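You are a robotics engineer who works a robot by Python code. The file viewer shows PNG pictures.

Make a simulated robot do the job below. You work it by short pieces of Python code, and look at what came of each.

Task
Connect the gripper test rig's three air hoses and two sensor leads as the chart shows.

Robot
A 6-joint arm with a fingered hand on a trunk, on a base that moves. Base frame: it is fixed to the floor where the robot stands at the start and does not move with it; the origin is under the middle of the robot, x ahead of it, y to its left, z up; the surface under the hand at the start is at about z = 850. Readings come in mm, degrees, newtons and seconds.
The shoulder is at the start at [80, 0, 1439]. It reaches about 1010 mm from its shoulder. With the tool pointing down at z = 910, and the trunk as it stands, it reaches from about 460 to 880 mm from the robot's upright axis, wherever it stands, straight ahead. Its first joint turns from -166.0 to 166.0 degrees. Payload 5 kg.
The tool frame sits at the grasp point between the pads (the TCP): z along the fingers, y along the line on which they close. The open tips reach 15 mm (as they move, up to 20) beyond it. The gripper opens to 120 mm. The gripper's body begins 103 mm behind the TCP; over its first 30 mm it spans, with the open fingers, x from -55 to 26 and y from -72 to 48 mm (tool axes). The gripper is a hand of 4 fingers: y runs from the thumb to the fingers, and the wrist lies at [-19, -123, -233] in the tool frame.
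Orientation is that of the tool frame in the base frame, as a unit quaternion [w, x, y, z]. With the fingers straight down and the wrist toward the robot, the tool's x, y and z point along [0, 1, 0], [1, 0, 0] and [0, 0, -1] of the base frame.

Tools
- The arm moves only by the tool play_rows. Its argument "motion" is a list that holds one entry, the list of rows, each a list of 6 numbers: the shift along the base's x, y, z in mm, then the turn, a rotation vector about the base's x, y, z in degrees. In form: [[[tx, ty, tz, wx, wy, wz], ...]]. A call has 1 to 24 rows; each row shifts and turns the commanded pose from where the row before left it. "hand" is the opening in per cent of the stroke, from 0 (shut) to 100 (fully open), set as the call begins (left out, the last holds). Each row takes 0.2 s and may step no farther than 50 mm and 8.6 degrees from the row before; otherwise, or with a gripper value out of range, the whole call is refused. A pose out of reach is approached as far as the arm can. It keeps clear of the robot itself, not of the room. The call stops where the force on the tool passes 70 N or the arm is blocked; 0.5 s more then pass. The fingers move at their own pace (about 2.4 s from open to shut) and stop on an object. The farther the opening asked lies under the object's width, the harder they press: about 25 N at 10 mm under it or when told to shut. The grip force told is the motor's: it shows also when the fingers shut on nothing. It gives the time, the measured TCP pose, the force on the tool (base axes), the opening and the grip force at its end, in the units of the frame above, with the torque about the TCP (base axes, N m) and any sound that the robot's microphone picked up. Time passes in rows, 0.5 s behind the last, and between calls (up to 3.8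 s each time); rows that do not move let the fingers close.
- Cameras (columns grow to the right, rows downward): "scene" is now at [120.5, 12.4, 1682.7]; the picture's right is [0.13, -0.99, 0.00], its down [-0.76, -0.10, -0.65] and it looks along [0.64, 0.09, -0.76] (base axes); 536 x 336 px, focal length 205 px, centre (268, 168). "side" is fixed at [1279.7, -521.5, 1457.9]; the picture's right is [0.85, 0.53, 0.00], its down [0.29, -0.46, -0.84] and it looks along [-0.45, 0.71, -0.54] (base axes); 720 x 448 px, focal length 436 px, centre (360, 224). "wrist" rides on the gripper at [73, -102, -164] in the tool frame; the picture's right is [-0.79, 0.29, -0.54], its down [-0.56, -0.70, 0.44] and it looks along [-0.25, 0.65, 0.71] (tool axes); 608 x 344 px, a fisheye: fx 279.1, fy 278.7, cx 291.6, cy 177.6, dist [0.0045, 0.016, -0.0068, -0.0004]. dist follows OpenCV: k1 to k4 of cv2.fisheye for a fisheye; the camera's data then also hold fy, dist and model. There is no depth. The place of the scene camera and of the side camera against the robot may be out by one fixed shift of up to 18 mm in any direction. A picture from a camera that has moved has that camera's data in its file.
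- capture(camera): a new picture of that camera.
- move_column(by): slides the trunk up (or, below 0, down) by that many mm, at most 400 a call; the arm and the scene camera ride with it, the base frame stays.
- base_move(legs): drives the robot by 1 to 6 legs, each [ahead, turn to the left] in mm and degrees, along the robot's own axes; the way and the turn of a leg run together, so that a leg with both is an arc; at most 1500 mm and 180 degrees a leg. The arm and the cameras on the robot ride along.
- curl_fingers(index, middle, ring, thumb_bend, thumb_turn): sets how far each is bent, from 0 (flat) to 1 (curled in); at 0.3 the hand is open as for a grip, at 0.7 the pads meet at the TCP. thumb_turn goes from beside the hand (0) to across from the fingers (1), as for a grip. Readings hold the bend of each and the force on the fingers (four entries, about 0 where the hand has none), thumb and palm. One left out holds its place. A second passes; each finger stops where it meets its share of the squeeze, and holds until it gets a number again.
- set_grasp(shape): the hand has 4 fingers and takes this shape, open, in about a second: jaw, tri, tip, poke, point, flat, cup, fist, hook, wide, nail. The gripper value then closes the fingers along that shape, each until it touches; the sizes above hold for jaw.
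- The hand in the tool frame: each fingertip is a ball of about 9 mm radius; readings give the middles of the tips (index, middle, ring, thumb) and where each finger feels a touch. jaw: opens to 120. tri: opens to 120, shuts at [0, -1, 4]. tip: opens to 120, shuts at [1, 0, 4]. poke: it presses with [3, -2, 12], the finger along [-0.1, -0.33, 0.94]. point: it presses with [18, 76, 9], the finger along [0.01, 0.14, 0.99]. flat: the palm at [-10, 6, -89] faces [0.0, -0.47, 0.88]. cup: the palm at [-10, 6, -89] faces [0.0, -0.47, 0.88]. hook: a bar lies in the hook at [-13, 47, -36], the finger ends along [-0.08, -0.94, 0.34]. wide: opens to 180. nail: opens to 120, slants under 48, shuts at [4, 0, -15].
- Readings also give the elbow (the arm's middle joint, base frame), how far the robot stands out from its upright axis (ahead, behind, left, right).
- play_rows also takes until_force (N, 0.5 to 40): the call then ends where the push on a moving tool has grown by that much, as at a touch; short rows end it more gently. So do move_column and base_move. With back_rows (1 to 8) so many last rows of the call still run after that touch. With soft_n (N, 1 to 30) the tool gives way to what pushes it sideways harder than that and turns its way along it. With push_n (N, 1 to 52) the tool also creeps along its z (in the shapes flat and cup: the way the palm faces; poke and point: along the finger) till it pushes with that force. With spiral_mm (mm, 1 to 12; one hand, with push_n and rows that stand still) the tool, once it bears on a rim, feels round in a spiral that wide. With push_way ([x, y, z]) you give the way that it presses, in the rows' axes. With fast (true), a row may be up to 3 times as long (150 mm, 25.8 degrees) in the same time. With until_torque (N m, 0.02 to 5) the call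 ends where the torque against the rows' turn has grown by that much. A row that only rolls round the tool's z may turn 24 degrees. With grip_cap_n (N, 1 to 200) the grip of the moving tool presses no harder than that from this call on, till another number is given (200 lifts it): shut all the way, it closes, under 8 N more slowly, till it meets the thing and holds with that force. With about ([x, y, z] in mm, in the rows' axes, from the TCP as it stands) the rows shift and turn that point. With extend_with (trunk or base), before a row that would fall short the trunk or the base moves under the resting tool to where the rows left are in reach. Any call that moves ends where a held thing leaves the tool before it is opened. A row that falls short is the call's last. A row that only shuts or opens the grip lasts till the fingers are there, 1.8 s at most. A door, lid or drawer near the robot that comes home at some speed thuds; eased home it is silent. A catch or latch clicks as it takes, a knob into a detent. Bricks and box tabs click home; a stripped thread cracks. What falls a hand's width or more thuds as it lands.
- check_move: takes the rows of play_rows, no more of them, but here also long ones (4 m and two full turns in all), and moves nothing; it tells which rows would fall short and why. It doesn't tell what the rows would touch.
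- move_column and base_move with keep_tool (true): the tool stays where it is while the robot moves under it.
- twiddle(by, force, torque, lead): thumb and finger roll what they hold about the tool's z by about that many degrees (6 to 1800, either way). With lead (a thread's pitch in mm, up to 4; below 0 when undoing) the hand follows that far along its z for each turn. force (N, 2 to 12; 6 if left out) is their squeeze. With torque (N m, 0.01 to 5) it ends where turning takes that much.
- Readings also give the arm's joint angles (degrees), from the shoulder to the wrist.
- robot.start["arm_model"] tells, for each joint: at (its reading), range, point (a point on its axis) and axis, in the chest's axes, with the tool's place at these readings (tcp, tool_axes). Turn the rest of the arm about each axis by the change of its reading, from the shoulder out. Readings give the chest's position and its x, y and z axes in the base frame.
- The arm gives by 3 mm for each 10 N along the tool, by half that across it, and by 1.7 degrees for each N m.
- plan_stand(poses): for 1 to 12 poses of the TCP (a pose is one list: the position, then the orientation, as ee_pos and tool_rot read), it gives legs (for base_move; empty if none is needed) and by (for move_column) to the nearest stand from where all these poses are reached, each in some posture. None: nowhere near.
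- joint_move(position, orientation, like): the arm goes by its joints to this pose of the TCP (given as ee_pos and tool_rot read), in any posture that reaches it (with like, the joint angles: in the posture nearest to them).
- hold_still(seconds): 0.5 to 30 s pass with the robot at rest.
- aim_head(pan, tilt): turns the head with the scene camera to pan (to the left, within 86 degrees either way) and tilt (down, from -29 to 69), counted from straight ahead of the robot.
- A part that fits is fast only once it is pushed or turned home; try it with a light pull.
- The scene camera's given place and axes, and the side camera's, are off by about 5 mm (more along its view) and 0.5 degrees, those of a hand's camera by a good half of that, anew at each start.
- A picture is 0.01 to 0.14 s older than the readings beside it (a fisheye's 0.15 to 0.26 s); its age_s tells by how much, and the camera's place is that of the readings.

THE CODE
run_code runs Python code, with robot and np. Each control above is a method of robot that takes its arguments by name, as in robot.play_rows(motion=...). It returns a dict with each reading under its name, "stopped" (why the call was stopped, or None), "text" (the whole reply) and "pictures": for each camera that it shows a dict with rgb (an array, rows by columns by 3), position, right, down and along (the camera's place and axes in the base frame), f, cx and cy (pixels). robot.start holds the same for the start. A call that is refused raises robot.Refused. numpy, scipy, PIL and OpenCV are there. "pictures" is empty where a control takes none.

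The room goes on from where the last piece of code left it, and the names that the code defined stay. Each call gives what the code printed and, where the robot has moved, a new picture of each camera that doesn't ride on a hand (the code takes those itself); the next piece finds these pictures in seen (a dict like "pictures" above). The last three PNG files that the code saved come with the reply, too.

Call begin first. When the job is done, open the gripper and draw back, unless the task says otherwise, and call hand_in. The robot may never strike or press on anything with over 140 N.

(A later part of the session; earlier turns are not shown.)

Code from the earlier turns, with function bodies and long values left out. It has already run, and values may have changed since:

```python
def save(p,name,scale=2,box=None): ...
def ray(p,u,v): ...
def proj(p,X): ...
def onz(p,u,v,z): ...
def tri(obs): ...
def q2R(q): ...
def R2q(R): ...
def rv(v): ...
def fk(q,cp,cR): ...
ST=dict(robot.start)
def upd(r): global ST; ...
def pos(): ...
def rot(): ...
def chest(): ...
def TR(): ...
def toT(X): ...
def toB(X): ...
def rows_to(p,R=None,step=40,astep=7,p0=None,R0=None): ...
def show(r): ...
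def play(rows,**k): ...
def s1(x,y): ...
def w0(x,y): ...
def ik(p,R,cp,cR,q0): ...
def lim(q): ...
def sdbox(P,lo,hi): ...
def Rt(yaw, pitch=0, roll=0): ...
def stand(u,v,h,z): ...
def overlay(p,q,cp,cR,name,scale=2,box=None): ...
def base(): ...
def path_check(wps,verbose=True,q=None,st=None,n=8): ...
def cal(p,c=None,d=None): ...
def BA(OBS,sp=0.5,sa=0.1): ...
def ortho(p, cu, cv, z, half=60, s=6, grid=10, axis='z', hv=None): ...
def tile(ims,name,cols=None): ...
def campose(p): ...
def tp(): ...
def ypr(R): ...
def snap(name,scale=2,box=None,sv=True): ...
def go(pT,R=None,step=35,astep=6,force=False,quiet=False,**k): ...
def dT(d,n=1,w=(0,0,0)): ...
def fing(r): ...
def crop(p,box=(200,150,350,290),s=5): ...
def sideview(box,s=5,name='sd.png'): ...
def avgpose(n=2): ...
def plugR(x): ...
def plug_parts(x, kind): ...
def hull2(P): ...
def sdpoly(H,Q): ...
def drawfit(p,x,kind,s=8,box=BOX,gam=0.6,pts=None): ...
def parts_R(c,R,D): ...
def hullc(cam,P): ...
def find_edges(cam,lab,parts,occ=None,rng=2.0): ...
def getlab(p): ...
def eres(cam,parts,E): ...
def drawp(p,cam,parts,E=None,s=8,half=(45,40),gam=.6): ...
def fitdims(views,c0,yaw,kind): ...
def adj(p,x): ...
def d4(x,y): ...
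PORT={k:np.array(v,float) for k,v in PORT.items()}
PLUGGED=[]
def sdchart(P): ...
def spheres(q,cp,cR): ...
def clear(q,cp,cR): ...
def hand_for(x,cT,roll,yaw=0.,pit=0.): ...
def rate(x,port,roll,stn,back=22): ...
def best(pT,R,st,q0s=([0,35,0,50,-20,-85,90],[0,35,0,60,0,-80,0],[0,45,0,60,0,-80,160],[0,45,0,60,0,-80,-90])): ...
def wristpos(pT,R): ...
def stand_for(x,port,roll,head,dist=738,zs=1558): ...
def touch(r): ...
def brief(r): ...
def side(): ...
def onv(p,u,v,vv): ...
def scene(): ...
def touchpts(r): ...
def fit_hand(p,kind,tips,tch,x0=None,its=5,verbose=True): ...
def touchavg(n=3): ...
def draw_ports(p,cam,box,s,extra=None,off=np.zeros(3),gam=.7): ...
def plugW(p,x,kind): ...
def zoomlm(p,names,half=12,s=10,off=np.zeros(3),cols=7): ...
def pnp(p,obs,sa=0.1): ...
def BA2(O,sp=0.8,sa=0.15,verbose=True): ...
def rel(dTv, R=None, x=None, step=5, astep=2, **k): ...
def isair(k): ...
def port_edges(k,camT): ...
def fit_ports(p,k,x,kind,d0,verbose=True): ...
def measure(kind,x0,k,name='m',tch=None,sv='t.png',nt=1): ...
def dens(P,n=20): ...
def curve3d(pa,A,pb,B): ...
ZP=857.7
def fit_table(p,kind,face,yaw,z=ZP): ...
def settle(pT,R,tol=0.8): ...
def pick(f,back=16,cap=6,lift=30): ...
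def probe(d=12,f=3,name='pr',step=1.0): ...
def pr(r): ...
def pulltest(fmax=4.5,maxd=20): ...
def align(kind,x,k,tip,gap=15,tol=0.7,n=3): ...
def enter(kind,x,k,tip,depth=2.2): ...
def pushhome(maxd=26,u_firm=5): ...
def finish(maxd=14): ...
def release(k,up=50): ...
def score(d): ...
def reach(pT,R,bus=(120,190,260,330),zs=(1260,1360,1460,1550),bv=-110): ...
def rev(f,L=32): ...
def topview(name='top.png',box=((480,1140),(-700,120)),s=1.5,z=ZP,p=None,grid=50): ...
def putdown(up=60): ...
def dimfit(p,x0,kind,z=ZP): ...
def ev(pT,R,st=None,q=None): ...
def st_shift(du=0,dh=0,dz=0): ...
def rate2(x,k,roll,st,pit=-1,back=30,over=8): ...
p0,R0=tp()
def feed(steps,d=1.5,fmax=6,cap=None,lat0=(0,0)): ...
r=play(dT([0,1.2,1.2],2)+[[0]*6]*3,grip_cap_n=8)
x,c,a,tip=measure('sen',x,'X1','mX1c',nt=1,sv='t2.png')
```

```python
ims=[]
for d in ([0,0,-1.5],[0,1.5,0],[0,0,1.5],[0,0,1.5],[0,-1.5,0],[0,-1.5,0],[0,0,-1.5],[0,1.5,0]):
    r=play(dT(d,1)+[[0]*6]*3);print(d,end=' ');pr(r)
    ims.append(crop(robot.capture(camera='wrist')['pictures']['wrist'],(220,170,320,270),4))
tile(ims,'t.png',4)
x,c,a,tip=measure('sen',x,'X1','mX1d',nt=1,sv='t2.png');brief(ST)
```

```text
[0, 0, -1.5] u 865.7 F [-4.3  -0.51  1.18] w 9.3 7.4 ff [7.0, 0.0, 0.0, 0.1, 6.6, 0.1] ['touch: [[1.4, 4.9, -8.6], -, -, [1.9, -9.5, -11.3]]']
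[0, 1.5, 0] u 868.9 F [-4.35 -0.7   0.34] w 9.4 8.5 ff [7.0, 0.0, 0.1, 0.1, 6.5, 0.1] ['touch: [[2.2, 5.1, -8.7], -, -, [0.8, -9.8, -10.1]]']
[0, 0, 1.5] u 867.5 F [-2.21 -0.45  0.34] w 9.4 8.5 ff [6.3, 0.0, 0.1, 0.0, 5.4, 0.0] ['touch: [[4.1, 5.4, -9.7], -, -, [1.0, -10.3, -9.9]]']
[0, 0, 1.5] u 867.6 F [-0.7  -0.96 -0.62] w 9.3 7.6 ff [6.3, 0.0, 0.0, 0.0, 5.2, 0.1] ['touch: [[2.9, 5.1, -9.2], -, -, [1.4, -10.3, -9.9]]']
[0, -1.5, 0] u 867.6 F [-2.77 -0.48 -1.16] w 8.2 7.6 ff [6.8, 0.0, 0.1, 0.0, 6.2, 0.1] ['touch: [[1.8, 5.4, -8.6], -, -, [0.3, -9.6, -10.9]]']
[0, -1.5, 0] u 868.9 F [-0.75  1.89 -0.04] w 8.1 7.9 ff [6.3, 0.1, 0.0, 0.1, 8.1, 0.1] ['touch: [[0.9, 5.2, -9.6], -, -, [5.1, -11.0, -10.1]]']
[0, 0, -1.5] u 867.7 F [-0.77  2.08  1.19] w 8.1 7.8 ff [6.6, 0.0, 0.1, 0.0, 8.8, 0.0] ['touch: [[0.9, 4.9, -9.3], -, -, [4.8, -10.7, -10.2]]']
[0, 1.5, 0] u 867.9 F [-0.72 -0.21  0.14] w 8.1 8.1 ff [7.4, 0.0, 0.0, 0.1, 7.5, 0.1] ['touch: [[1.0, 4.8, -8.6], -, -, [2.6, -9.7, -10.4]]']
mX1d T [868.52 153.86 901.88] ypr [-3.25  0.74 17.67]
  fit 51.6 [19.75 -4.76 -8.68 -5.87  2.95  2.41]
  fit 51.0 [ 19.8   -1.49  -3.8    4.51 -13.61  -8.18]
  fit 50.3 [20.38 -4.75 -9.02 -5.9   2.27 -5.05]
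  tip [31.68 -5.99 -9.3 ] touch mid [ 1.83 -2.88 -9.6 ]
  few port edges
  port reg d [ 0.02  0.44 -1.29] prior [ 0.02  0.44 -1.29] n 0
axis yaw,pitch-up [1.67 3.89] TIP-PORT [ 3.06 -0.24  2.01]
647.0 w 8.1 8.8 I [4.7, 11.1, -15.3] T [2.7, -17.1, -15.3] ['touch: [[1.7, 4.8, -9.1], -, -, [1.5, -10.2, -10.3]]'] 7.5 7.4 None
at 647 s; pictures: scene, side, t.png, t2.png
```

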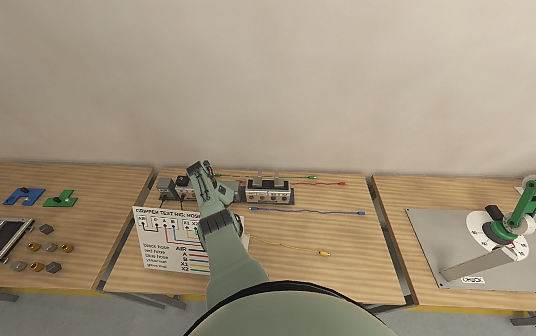

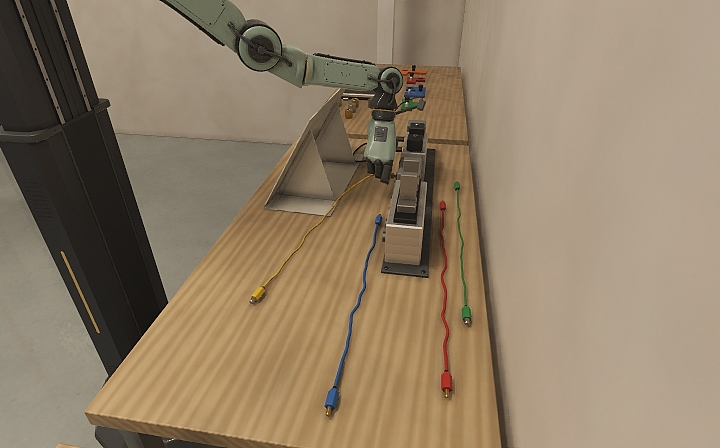

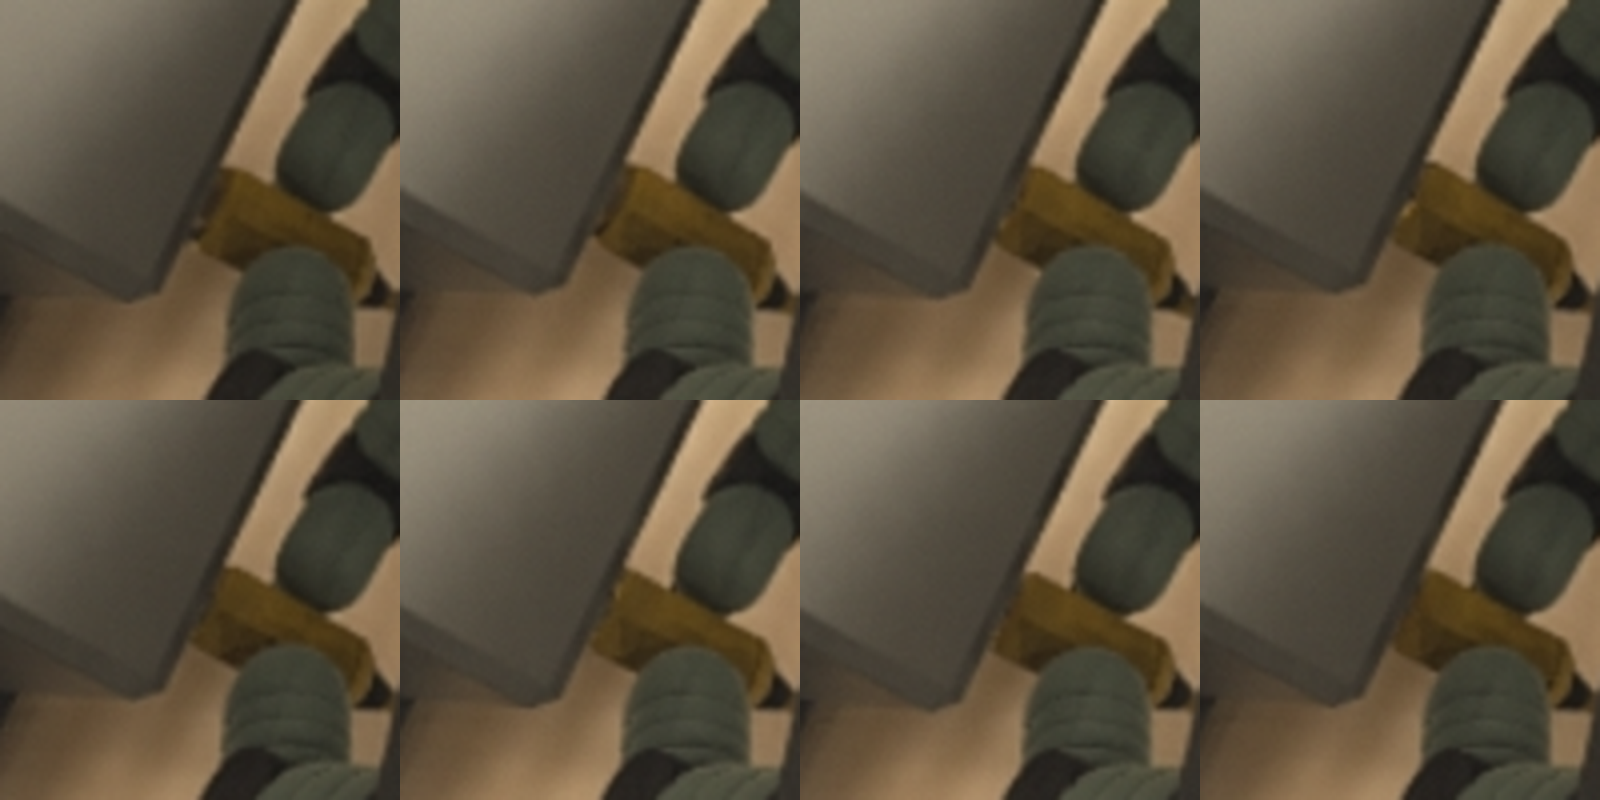

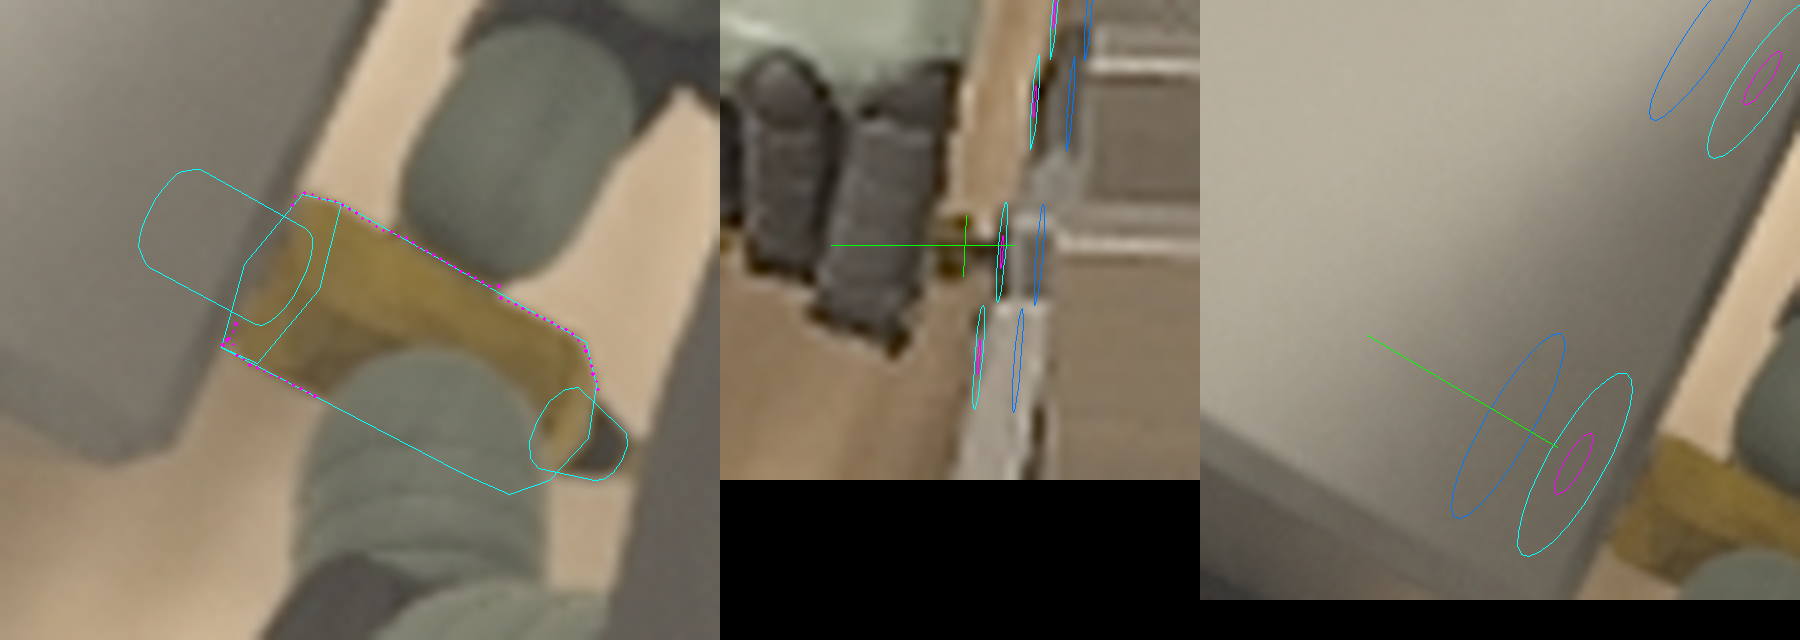

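```python
r=play([[0]*6]*2,grip_cap_n=11);pr(r)
def feed2(steps,d=1.5,fmax=7,cap=None):
    ims=[];m=np.zeros(3)
    for i in range(steps):
        k={} if cap is None else dict(grip_cap_n=cap)
        lat=np.clip(0.4*m[1:],-.8,.8)*(np.abs(m[1:])>0.6)
        r=play(dT([d,*lat],2)+[[0]*6]*3,**k);m=pr(r)
        ims.append(crop(robot.capture(camera='wrist')['pictures']['wrist'],(220,170,320,270),4))
        if r['stopped'] or m[0]<-fmax or 'heard' in r['text']: break
    tile(ims,'t.png',4);return r
feed2(7,fmax=7.5)
x,c,a,tip=measure('sen',x,'X1','mX1e',nt=1,sv='t2.png');brief(ST)
```

```text
u 867.9 F [-0.94 -0.14  0.61] w 7.5 10.8 ff [9.6, 0.0, 0.0, 0.0, 10.1, 0.0] ['touch: [[1.7, 3.8, -8.9], -, -, [1.4, -10.3, -9.0]]']
u 868.0 F [-3.    0.02  0.58] w 7.5 11.2 ff [10.0, 0.1, 0.0, 0.0, 10.2, 0.1] ['touch: [[1.9, 5.2, -8.9], -, -, [1.1, -9.3, -9.2]]']
u 869.7 F [-5.81 -0.78  0.94] w 7.4 10.7 ff [10.9, 0.0, 0.0, 0.0, 11.1, 0.0] ['touch: [[1.5, 4.8, -8.8], -, -, [0.4, -9.7, -8.4]]']
u 870.1 F [-6.56 -0.12  0.61] w 7.4 11.2 ff [10.4, 0.1, 0.1, 0.1, 11.1, 0.0] ['touch: [[2.4, 5.0, -9.1], -, -, [2.3, -9.2, -9.9]]']
u 870.7 F [-8.11 -0.02  0.68] w 7.5 11.0 ff [10.4, 0.1, 0.0, 0.0, 10.9, 0.1] ['touch: [[2.2, 4.9, -8.8], -, -, [2.0, -10.1, -10.2]]']
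mX1e T [870.82 152.69 901.77] ypr [-3.28  0.74 17.57]
  fit 44.5 [19.37 -3.59 -6.67 -2.71 -4.56  4.17]
  fit 44.2 [19.33 -3.69 -6.85 -3.03 -3.9   4.28]
  fit 43.6 [19.96 -4.11 -8.   -4.23 -2.77 -5.25]
  tip [31.32 -4.16 -5.71] touch mid [ 1.78 -2.6  -9.53]
  few port edges
  port reg d [ 0.23  1.17 -1.54] prior [ 0.23  1.17 -1.54] n 0
axis yaw,pitch-up [ 0.91 -4.24] TIP-PORT [ 5.12 -1.32 -2.33]
652.9 w 7.5 10.7 I [5.4, 11.1, -14.1] T [2.1, -16.8, -15.9] ['touch: [[1.7, 5.0, -8.8], -, -, [2.1, -9.9, -10.0]]'] 10.6 11.4 None
at 653 s; pictures: scene, side, t.png, t2.png
```

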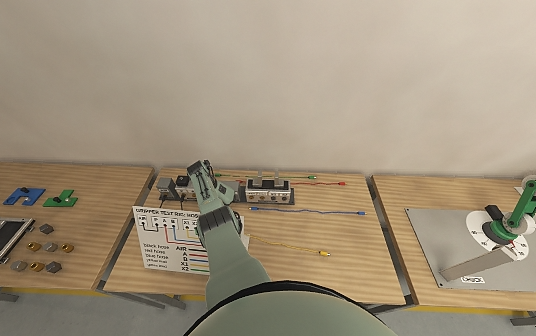

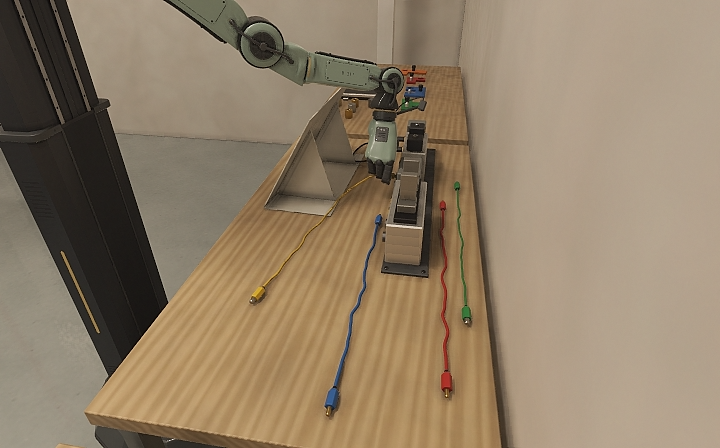

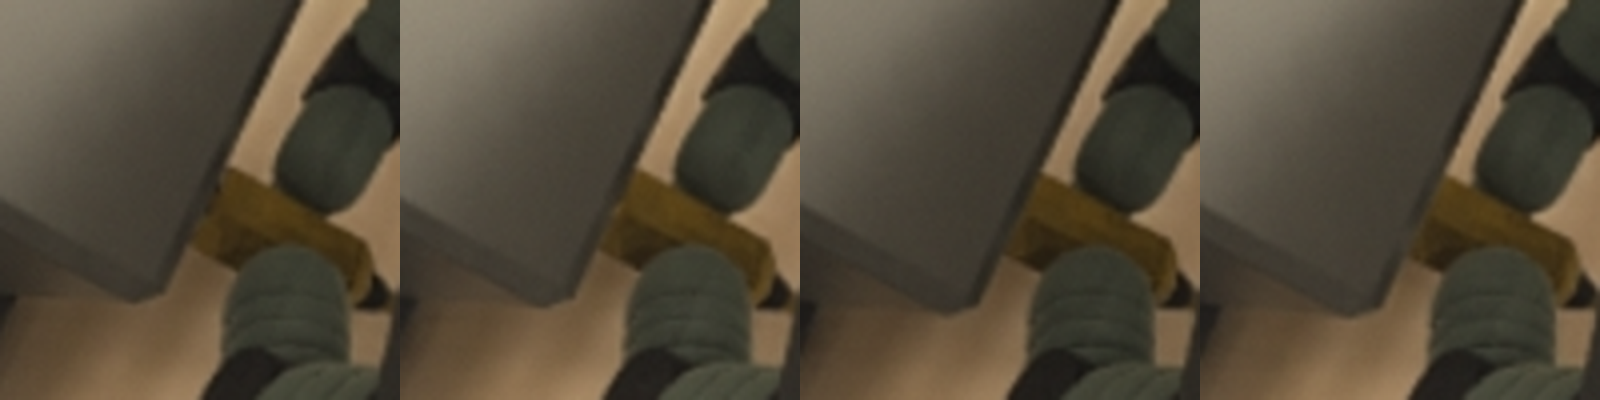

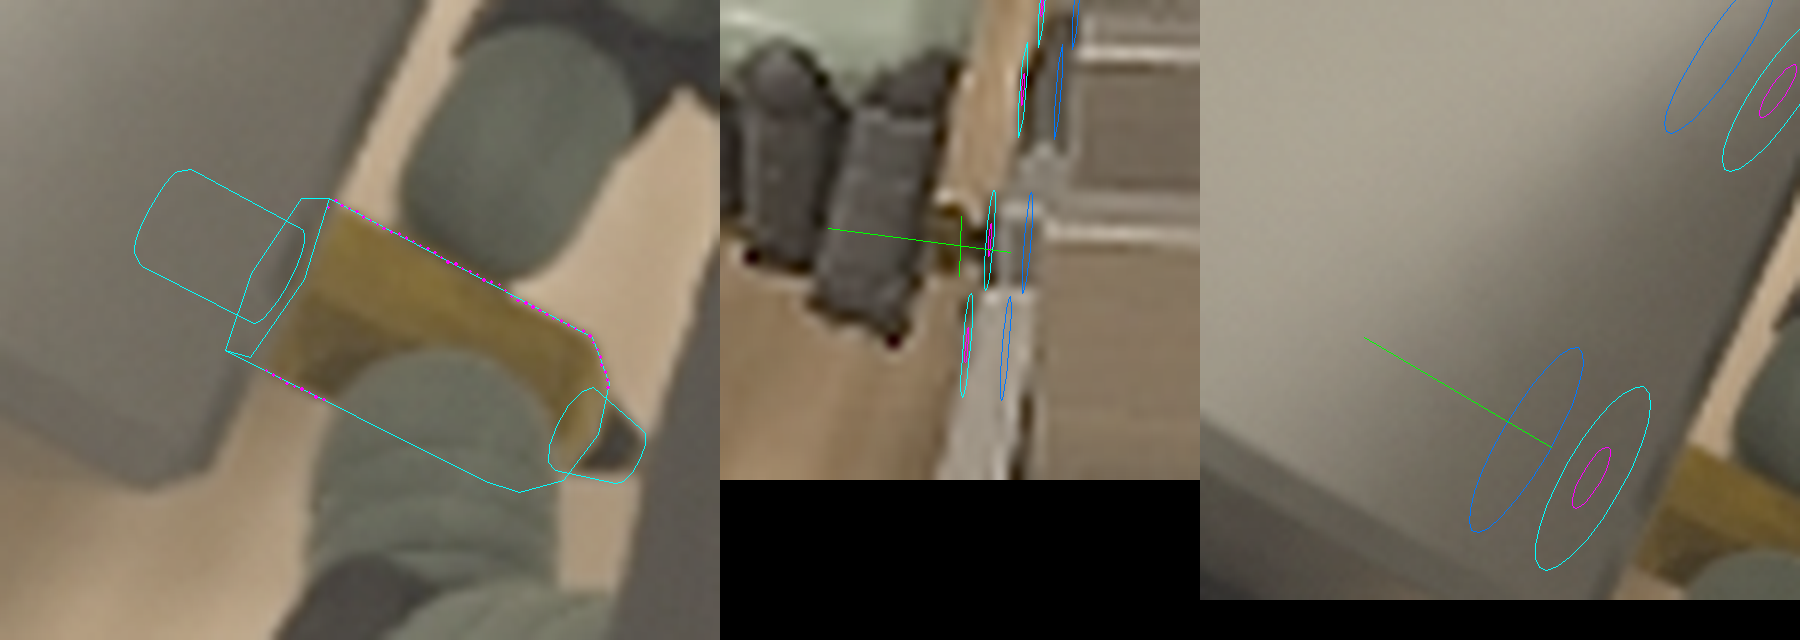

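```python
r=play(dT([0,0,0.7],1)+[[0]*6]*3,grip_cap_n=16);pr(r)
r=feed2(8,fmax=14)
x,c,a,tip=measure('sen',x,'X1','mX1f',nt=1,sv='t2.png');brief(ST)
```

```text
u 870.7 F [-7.76  0.51  0.8 ] w 7.5 15.9 ff [13.5, 0.1, 0.1, 0.0, 15.0, 0.0] ['touch: [[2.1, 5.1, -8.4], -, -, [2.1, -9.7, -8.6]]']
u 872.1 F [-10.78   0.46   1.16] w 7.6 15.6 ff [14.0, 0.0, 0.0, 0.1, 15.0, 0.0] ['touch: [[1.6, 5.1, -9.0], -, -, [1.8, -9.8, -8.9]]']
u 872.5 F [-11.82  -0.19   0.84] w 6.8 15.8 ff [14.5, 0.1, 0.0, 0.0, 15.4, 0.0] ['touch: [[1.9, 5.4, -9.9], -, -, [3.1, -10.4, -9.7]]']
u 873.0 F [-12.15   0.19   0.16] w 6.7 15.2 ff [14.2, 0.0, 0.0, 0.1, 14.8, 0.1] ['touch: [[1.8, 4.8, -9.1], -, -, [2.1, -9.9, -9.2]]']
u 876.5 F [-11.61   0.84   0.04] w 6.3 16.1 ff [14.2, 0.0, 0.1, 0.1, 15.1, 0.1] ['touch: [[1.0, 5.3, -7.6], -, -, [1.9, -10.0, -9.3]]']
u 876.2 F [-10.28   0.18   0.56] w 6.4 16.1 ff [14.3, 0.0, 0.0, 0.1, 14.8, 0.1] ['touch: [[2.6, 4.8, -8.7], -, -, [0.6, -9.7, -8.7]]']
u 878.5 F [-11.6    0.06  -0.64] w 6.3 16.1 ff [14.3, 0.0, 0.0, 0.0, 14.2, 0.1] ['touch: [[2.1, 6.2, -8.6], -, -, [0.0, -9.4, -9.6]]']
u 879.3 F [-11.26  -0.14   1.18] w 6.4 16.2 ff [14.7, 0.0, 0.0, 0.1, 15.1, 0.0] ['touch: [[1.8, 5.8, -9.5], -, -, [1.2, -10.4, -9.2]]', 'heard: snap']
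mX1f T [880.28 155.   901.07] ypr [-3.28  0.8  17.54]
  fit 27.8 [  6.49  -4.23  -9.58 -19.67  20.47 -24.19]
  fit 27.4 [15.52 -2.83 -7.19 -1.63 -4.29  4.55]
  fit 27.0 [15.57 -2.83 -7.32 -1.69 -4.11  3.31]
  tip [ 17.08  -8.02 -13.77] touch mid [ 1.38 -2.4  -8.4 ]
  few port edges
  port reg d [-0.17  0.01 -0.39] prior [-0.17  0.01 -0.39] n 0
axis yaw,pitch-up [ 9.36 24.63] TIP-PORT [0.15 1.83 7.13]
662.5 w 7.1 16.4 I [5.0, 11.7, -14.3] T [3.6, -17.3, -15.1] ['touch: [[1.2, 4.3, -7.9], -, -, [1.3, -10.0, -8.5]]'] 16.4 15.9 None
at 663 s; pictures: scene, side, t.png, t2.png
```

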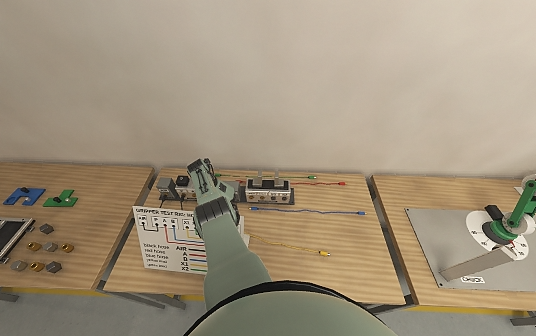

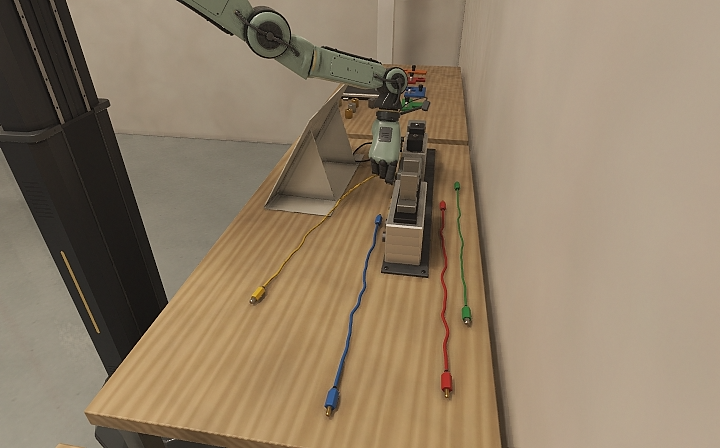

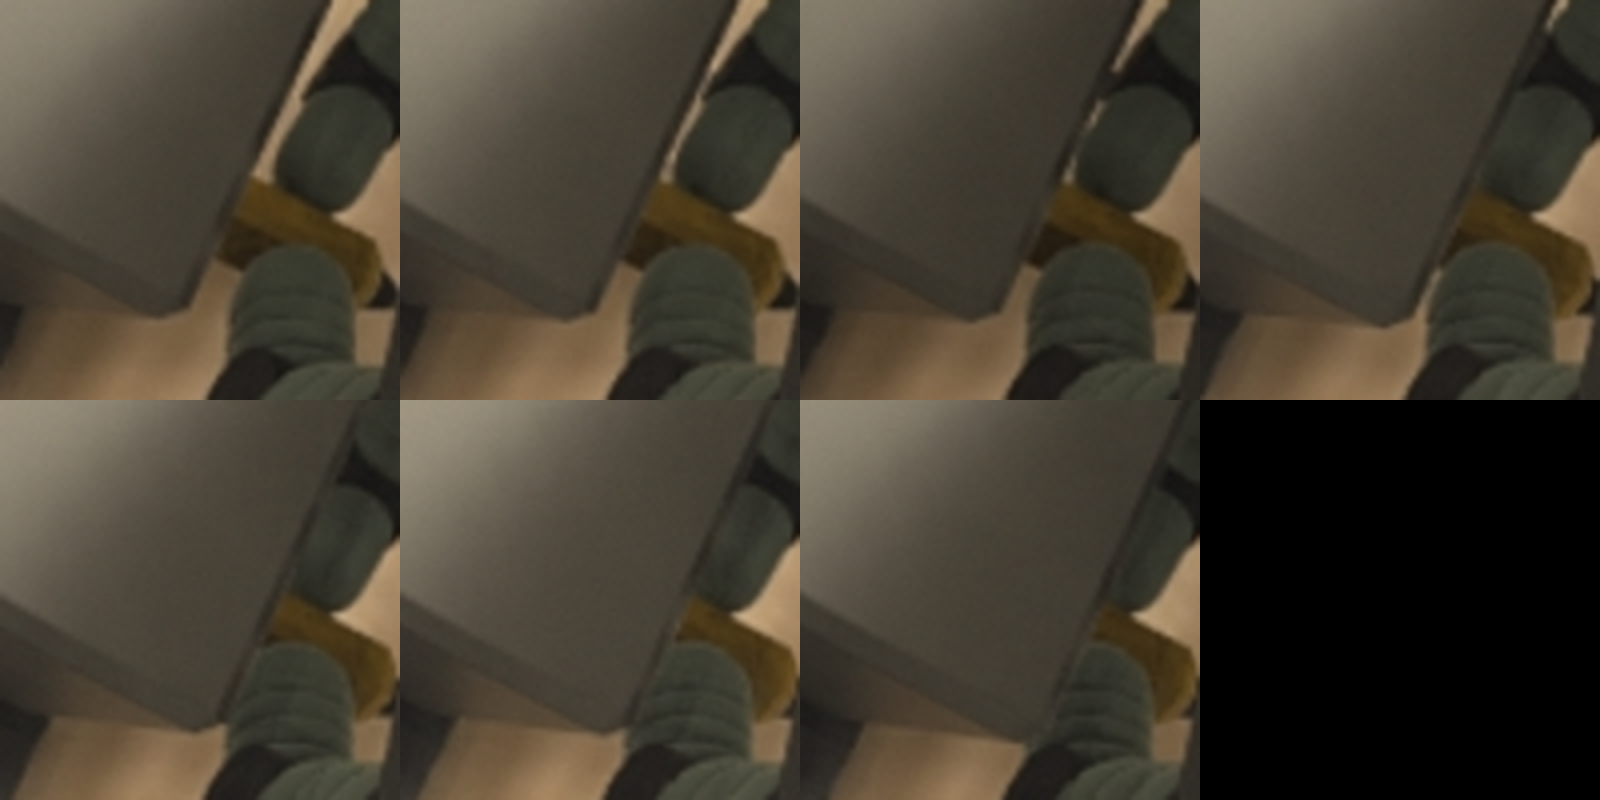

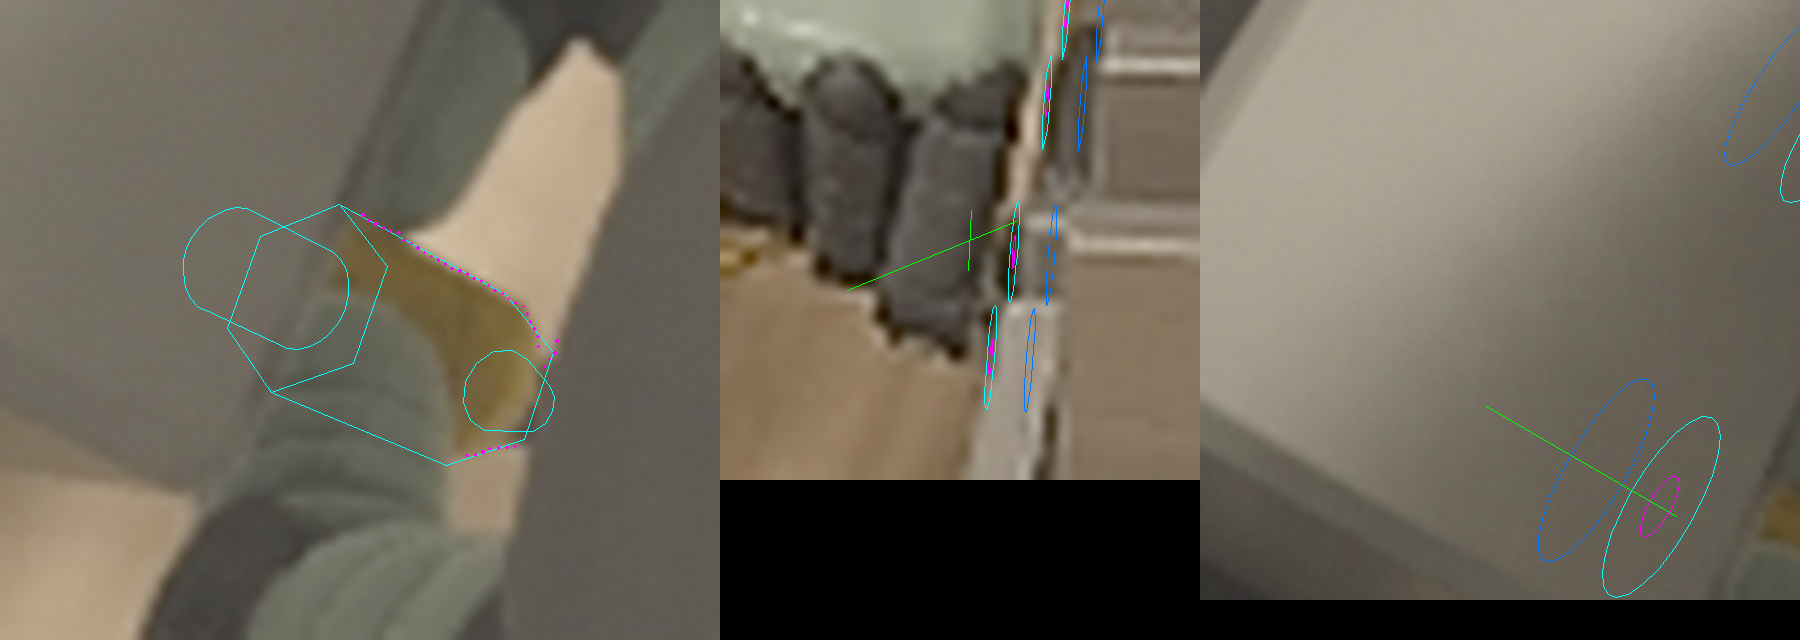

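```python
r=play(dT([1.2,0,0],1)+[[0]*6]*3);pr(r)
ok=pulltest();print('holds',ok)
if ok:
    r=play([[0]*6]*4,hand=20,grip_cap_n=200);pr(r)
    r=play(dT([-8,0,10],3)+dT([-12,0,50],6));pr(r);PLUGGED.append('X1')
    p=snap('y6');sideview((300,120,460,240),8)
```

```text
u 879.6 F [-13.41  -0.36  -0.13] w 7.1 16.4 ff [16.1, 0.1, 0.0, 0.0, 15.8, 0.0] ['touch: [[1.0, 5.9, -7.7], -, -, [0.7, -10.2, -8.8]]']
u 879.6 F [-9.71  0.31 -0.61] w 7.1 16.3 ff [16.5, 0.0, 0.0, 0.1, 16.0, 0.0] ['touch: [[1.3, 5.6, -8.1], -, -, [1.5, -9.7, -9.1]]']
u 879.2 F [-5.15  0.41 -2.13] w 7.1 16.0 ff [16.8, 0.0, 0.1, 0.0, 15.3, 0.0] ['touch: [[0.8, 5.4, -8.2], -, -, [2.0, -10.4, -9.4]]']
u 879.0 F [-1.33  1.63 -3.12] w 7.1 15.3 ff [15.2, 0.1, 0.1, 0.1, 15.2, 0.0] ['touch: [[0.8, 5.1, -7.6], -, -, [2.7, -10.0, -9.3]]']
u 878.7 F [ 1.16  0.83 -2.73] w 7.2 15.6 ff [15.5, 0.1, 0.0, 0.0, 14.6, 0.0] ['touch: [[1.0, 5.0, -8.4], -, -, [2.4, -10.3, -9.5]]']
u 877.2 F [ 2.25  0.7  -3.02] w 7.2 16.0 ff [15.3, 0.0, 0.0, 0.1, 13.9, 0.1] ['touch: [[0.9, 4.7, -8.5], -, -, [3.3, -10.9, -9.2]]']
u 877.2 F [ 5.14  1.4  -3.64] w 7.2 16.1 ff [14.6, 0.0, 0.0, 0.1, 14.1, 0.1] ['touch: [[0.7, 4.5, -7.3], -, -, [6.3, -10.9, -9.5]]']
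u 877.2 F [ 2.73  1.14 -3.34] w 7.2 15.6 ff [13.8, 0.1, 0.1, 0.0, 14.0, 0.1] ['touch: [[1.2, 5.0, -8.5], -, -, [5.8, -10.6, -9.2]]']
holds True
u 877.1 F [ 0.23  0.08 -0.58] w 24.7 0.1 ff [0.0, 0.0, 0.1, 0.0, 0.0, 0.0] []
u 856.0 F [ 0.22  0.02 -0.6 ] w 24.7 0.1 ff [0.0, 0.0, 0.1, 0.1, 0.0, 0.0] []
y6 T [858.15 152.65 963.22] ypr [-3.32  0.68 17.66]
at 673 s; pictures: scene, side, y6.png, sd.png
```

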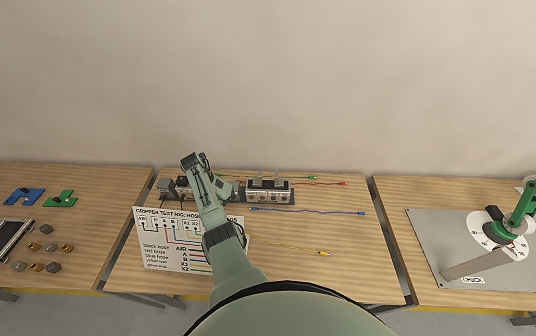

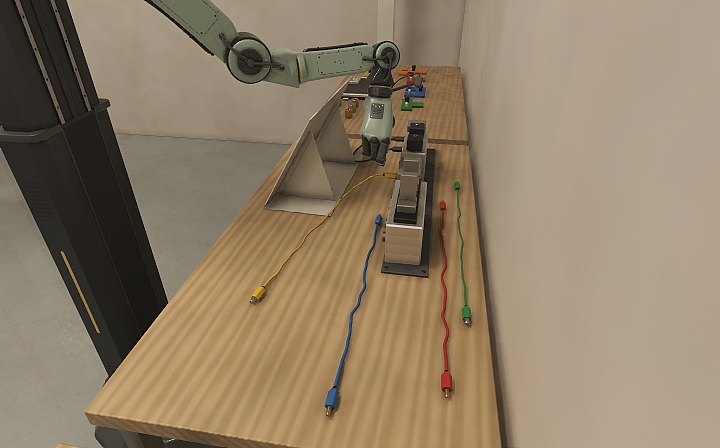

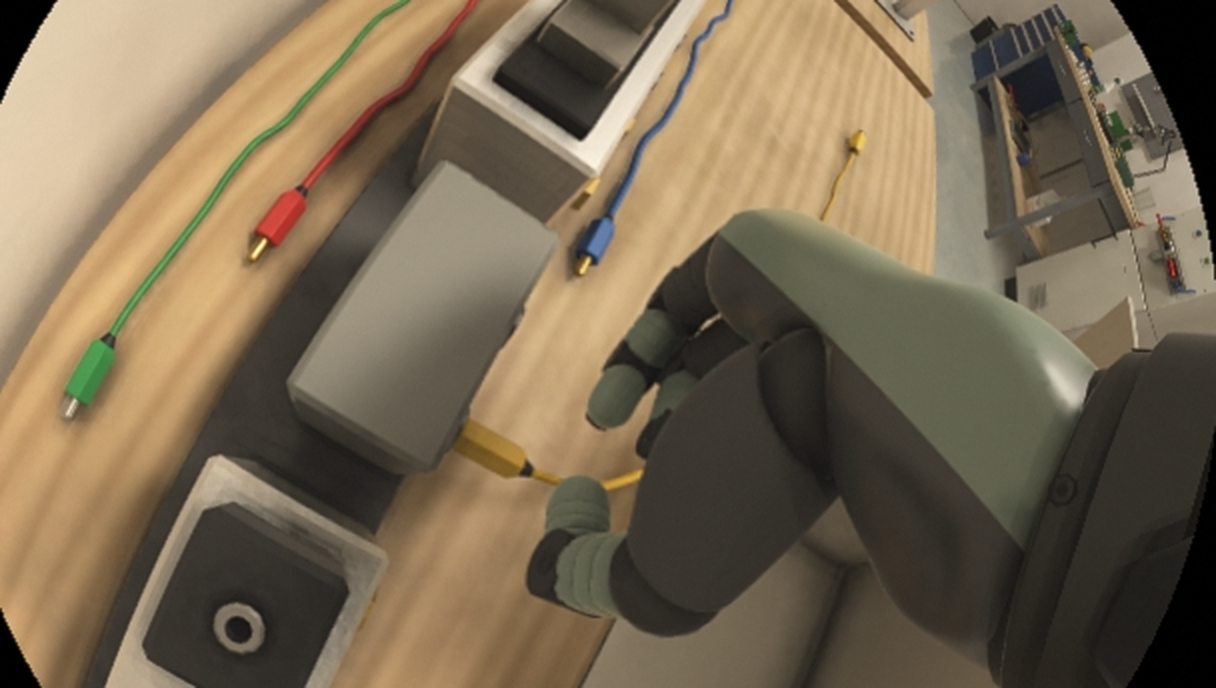

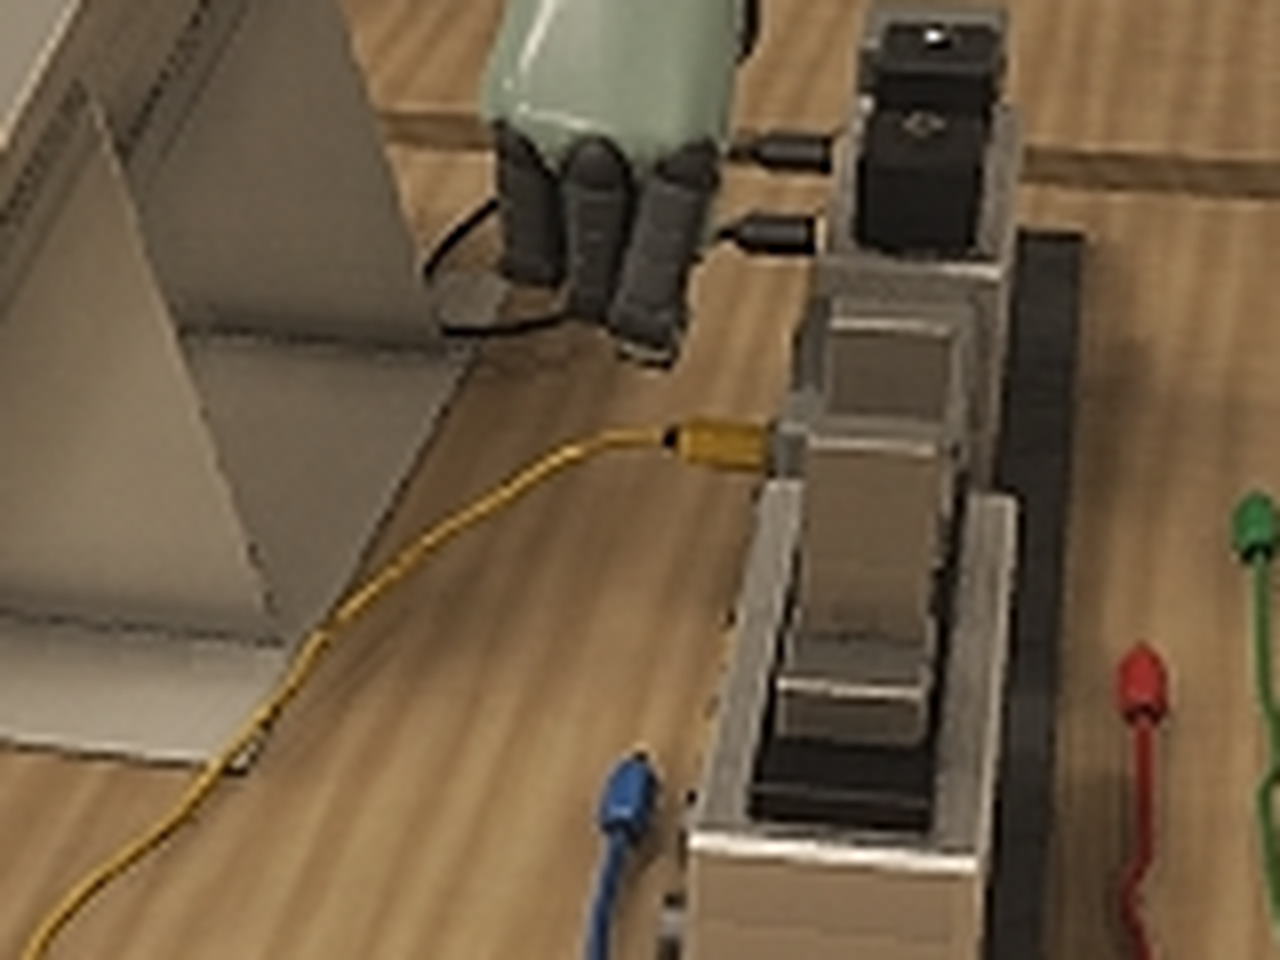

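```python
def leave_gap(v=-120):
    p0,R0=tp();t=toT(p0)
    go([845,t[1],975],R0,step=15,quiet=True);go([840,v,975],Rt(3,0,18),step=25,quiet=True);go([815,-260,1000],Rt(60),step=25)
leave_gap()
r=upd(robot.base_move(legs=[[95,0]]));show(r);print(base())
go([900,-380,1130],Rt(90),step=25)
r=upd(robot.move_column(by=-170));show(r);print(toT(chest()[0]))
go([1040,-500,925],Rt(90),step=20,hand=24)
p=snap('r1');ortho(p,1044,-490,ZP,half=50,s=7).save('o.png')
```

```text
stop: None | T [ 815.99 -263.2   999.6 ] F [-0.1  0.8  0.1] tq [-0.03  0.    0.  ] w 24.7 0.0 q [18.8, 3.9, 0.0, 106.3, -8.4, -73.6, 13.2] t 679.1
   > joints allow a turn about the tool's z of: [90.0, -130.0]
stop: None | T [ 908.76 -260.82 1000.9 ] F [-0.71 -0.14  0.7 ] tq [-0.   -0.05 -0.01] w 24.7 0.0 q [18.7, 3.8, 0.0, 106.3, -8.5, -73.7, 13.4] t 680.3
[ 329.95 -102.36    1.9 ]
stop: None | T [ 901.98 -379.89 1128.9 ] F [ 0.04  0.09 -0.2 ] tq [ 0.01 -0.01  0.01] w 24.7 0.1 q [41.1, 20.6, 0.0, 106.6, 22.1, -96.4, -30.1] t 682.3
   > joints allow a turn about the tool's z of: [100.0, -50.0]
stop: None | T [ 901.07 -380.27  958.9 ] F [ 0.48  0.12 -1.  ] tq [-0.01  0.    0.01] w 24.7 0.2 q [41.1, 20.6, 0.0, 106.7, 22.0, -96.4, -30.0] t 685.0
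[ 329.54 -103.6  1384.5 ]
stop: None | T [1042.96 -499.44  924.8 ] F [-0.3 -0.2  0.1] tq [ 0.02 -0.05  0.  ] w 28.1 0.1 q [41.7, 46.0, 0.0, 55.1, 23.9, -72.9, -41.0] t 687.4
   > joints allow a turn about the tool's z of: [110.0, -20.0]
r1 T [1042.6  -500.17  924.45] ypr [90.46 -0.21  0.08]
at 688 s; pictures: scene, side, r1.png, o.png
```

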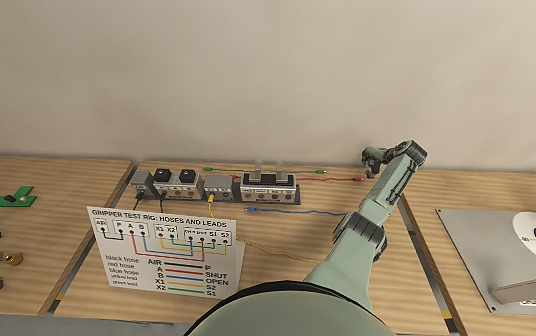

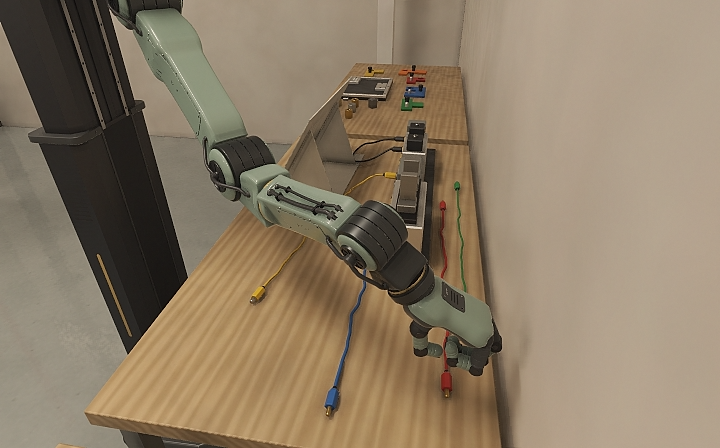

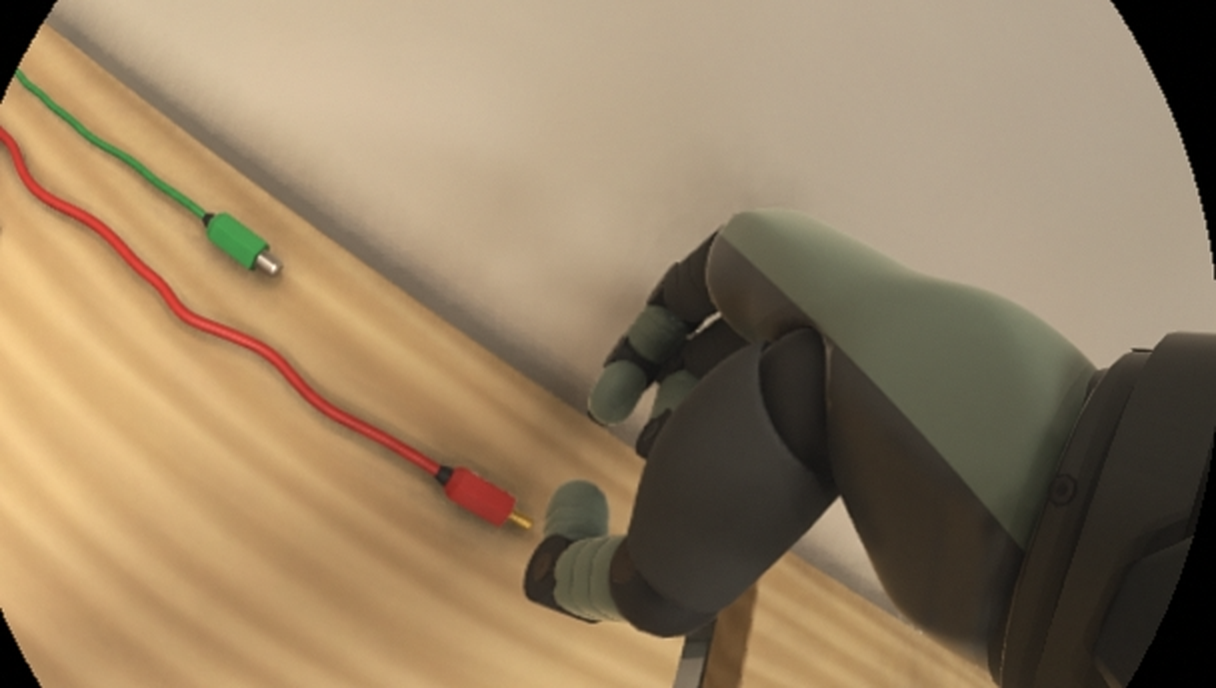

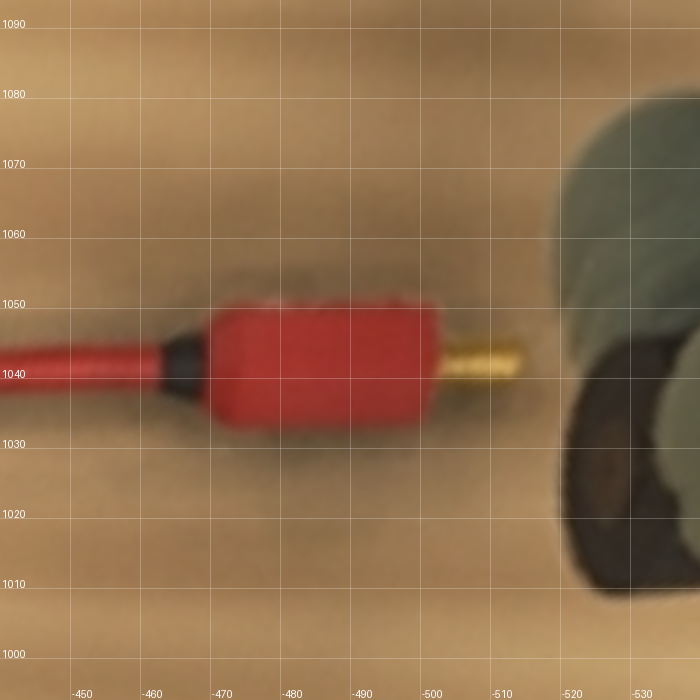

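```python
f,i1=fit_table(p,'air',(1042,-500.5),-90)
ims=pick(rev(f),back=17);tile(ims,'t.png')
go([1000,-600,900],Rt(88),step=10,quiet=True);brief(ST)
go([960,-660,1100],Rt(85),step=12);brief(ST)
topview(s=1.2)
```

```text
table fit [1042.07 -500.09  -88.55] ee-cam [0.16 1.02 0.25]
stop: stopped in row 10: the force on the tool changed by as much as was asked; the commanded pose now lies on the row's line, as far along as the tool got | T [1042.59 -488.57  845.  ] F [-0.09  0.58  2.2 ] tq [ 0.02 -0.04  0.02] w 28.1 0.0 q [41.1, 45.2, 0.0, 43.2, 26.6, -61.3, -47.4] t 693.4
   > touch: [[7.7, 18.1, -6.4], -, -, -]
   > joints allow a turn about the tool's z of: [100.0, -10.0]
   > stopped in row 10: the force on the tool changed by as much as was asked; the commanded pose now lies on the row's line, as far along as the tool got
pk0 T [1041.39 -488.44  843.28] ypr [91.37 -0.29 -0.04]
696.4 w 12.2 6.1 I [4.8, 14.4, -14.7] T [3.1, -17.7, -17.1] ['touch: [[5.8, 8.2, -11.9], -, -, [2.5, -10.5, -14.1]]'] 7.5 4.8 None
pk1 T [1041.73 -488.06  842.91] ypr [91.37 -0.31  0.04]
698.4 w 11.5 5.5 I [5.1, 14.0, -13.4] T [3.1, -17.7, -17.1] ['touch: [[4.8, 6.0, -12.6], -, -, [2.5, -10.4, -12.5]]'] 4.8 4.3 None
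pk2 T [1041.36 -488.44  872.42] ypr [91.38 -0.35  0.05]
702.2 w 11.4 6.0 I [5.1, 14.0, -13.4] T [3.1, -18.1, -17.0] ['touch: [[5.3, 6.9, -12.5], -, -, [4.1, -11.2, -12.5]]'] 4.6 4.1 None
stop: None | T [ 959.43 -660.86 1101.3 ] F [-0.12 -0.82 -1.2 ] tq [-0.03 -0.02 -0.01] w 9.5 5.8 q [55.5, 63.1, 0.0, 50.3, 26.9, -86.8, -43.2] t 706.1
   > touch: [[2.0, 5.4, -8.5], -, -, [5.7, -9.6, -9.4]]
   > joints allow a turn about the tool's z of: [110.0, -20.0]
706.1 w 9.5 5.8 I [5.4, 13.6, -15.3] T [4.3, -16.8, -17.2] ['touch: [[2.0, 5.4, -8.5], -, -, [5.7, -9.6, -9.4]]'] 4.5 4.6 None
at 706 s; pictures: scene, side, t.png, top.png
```

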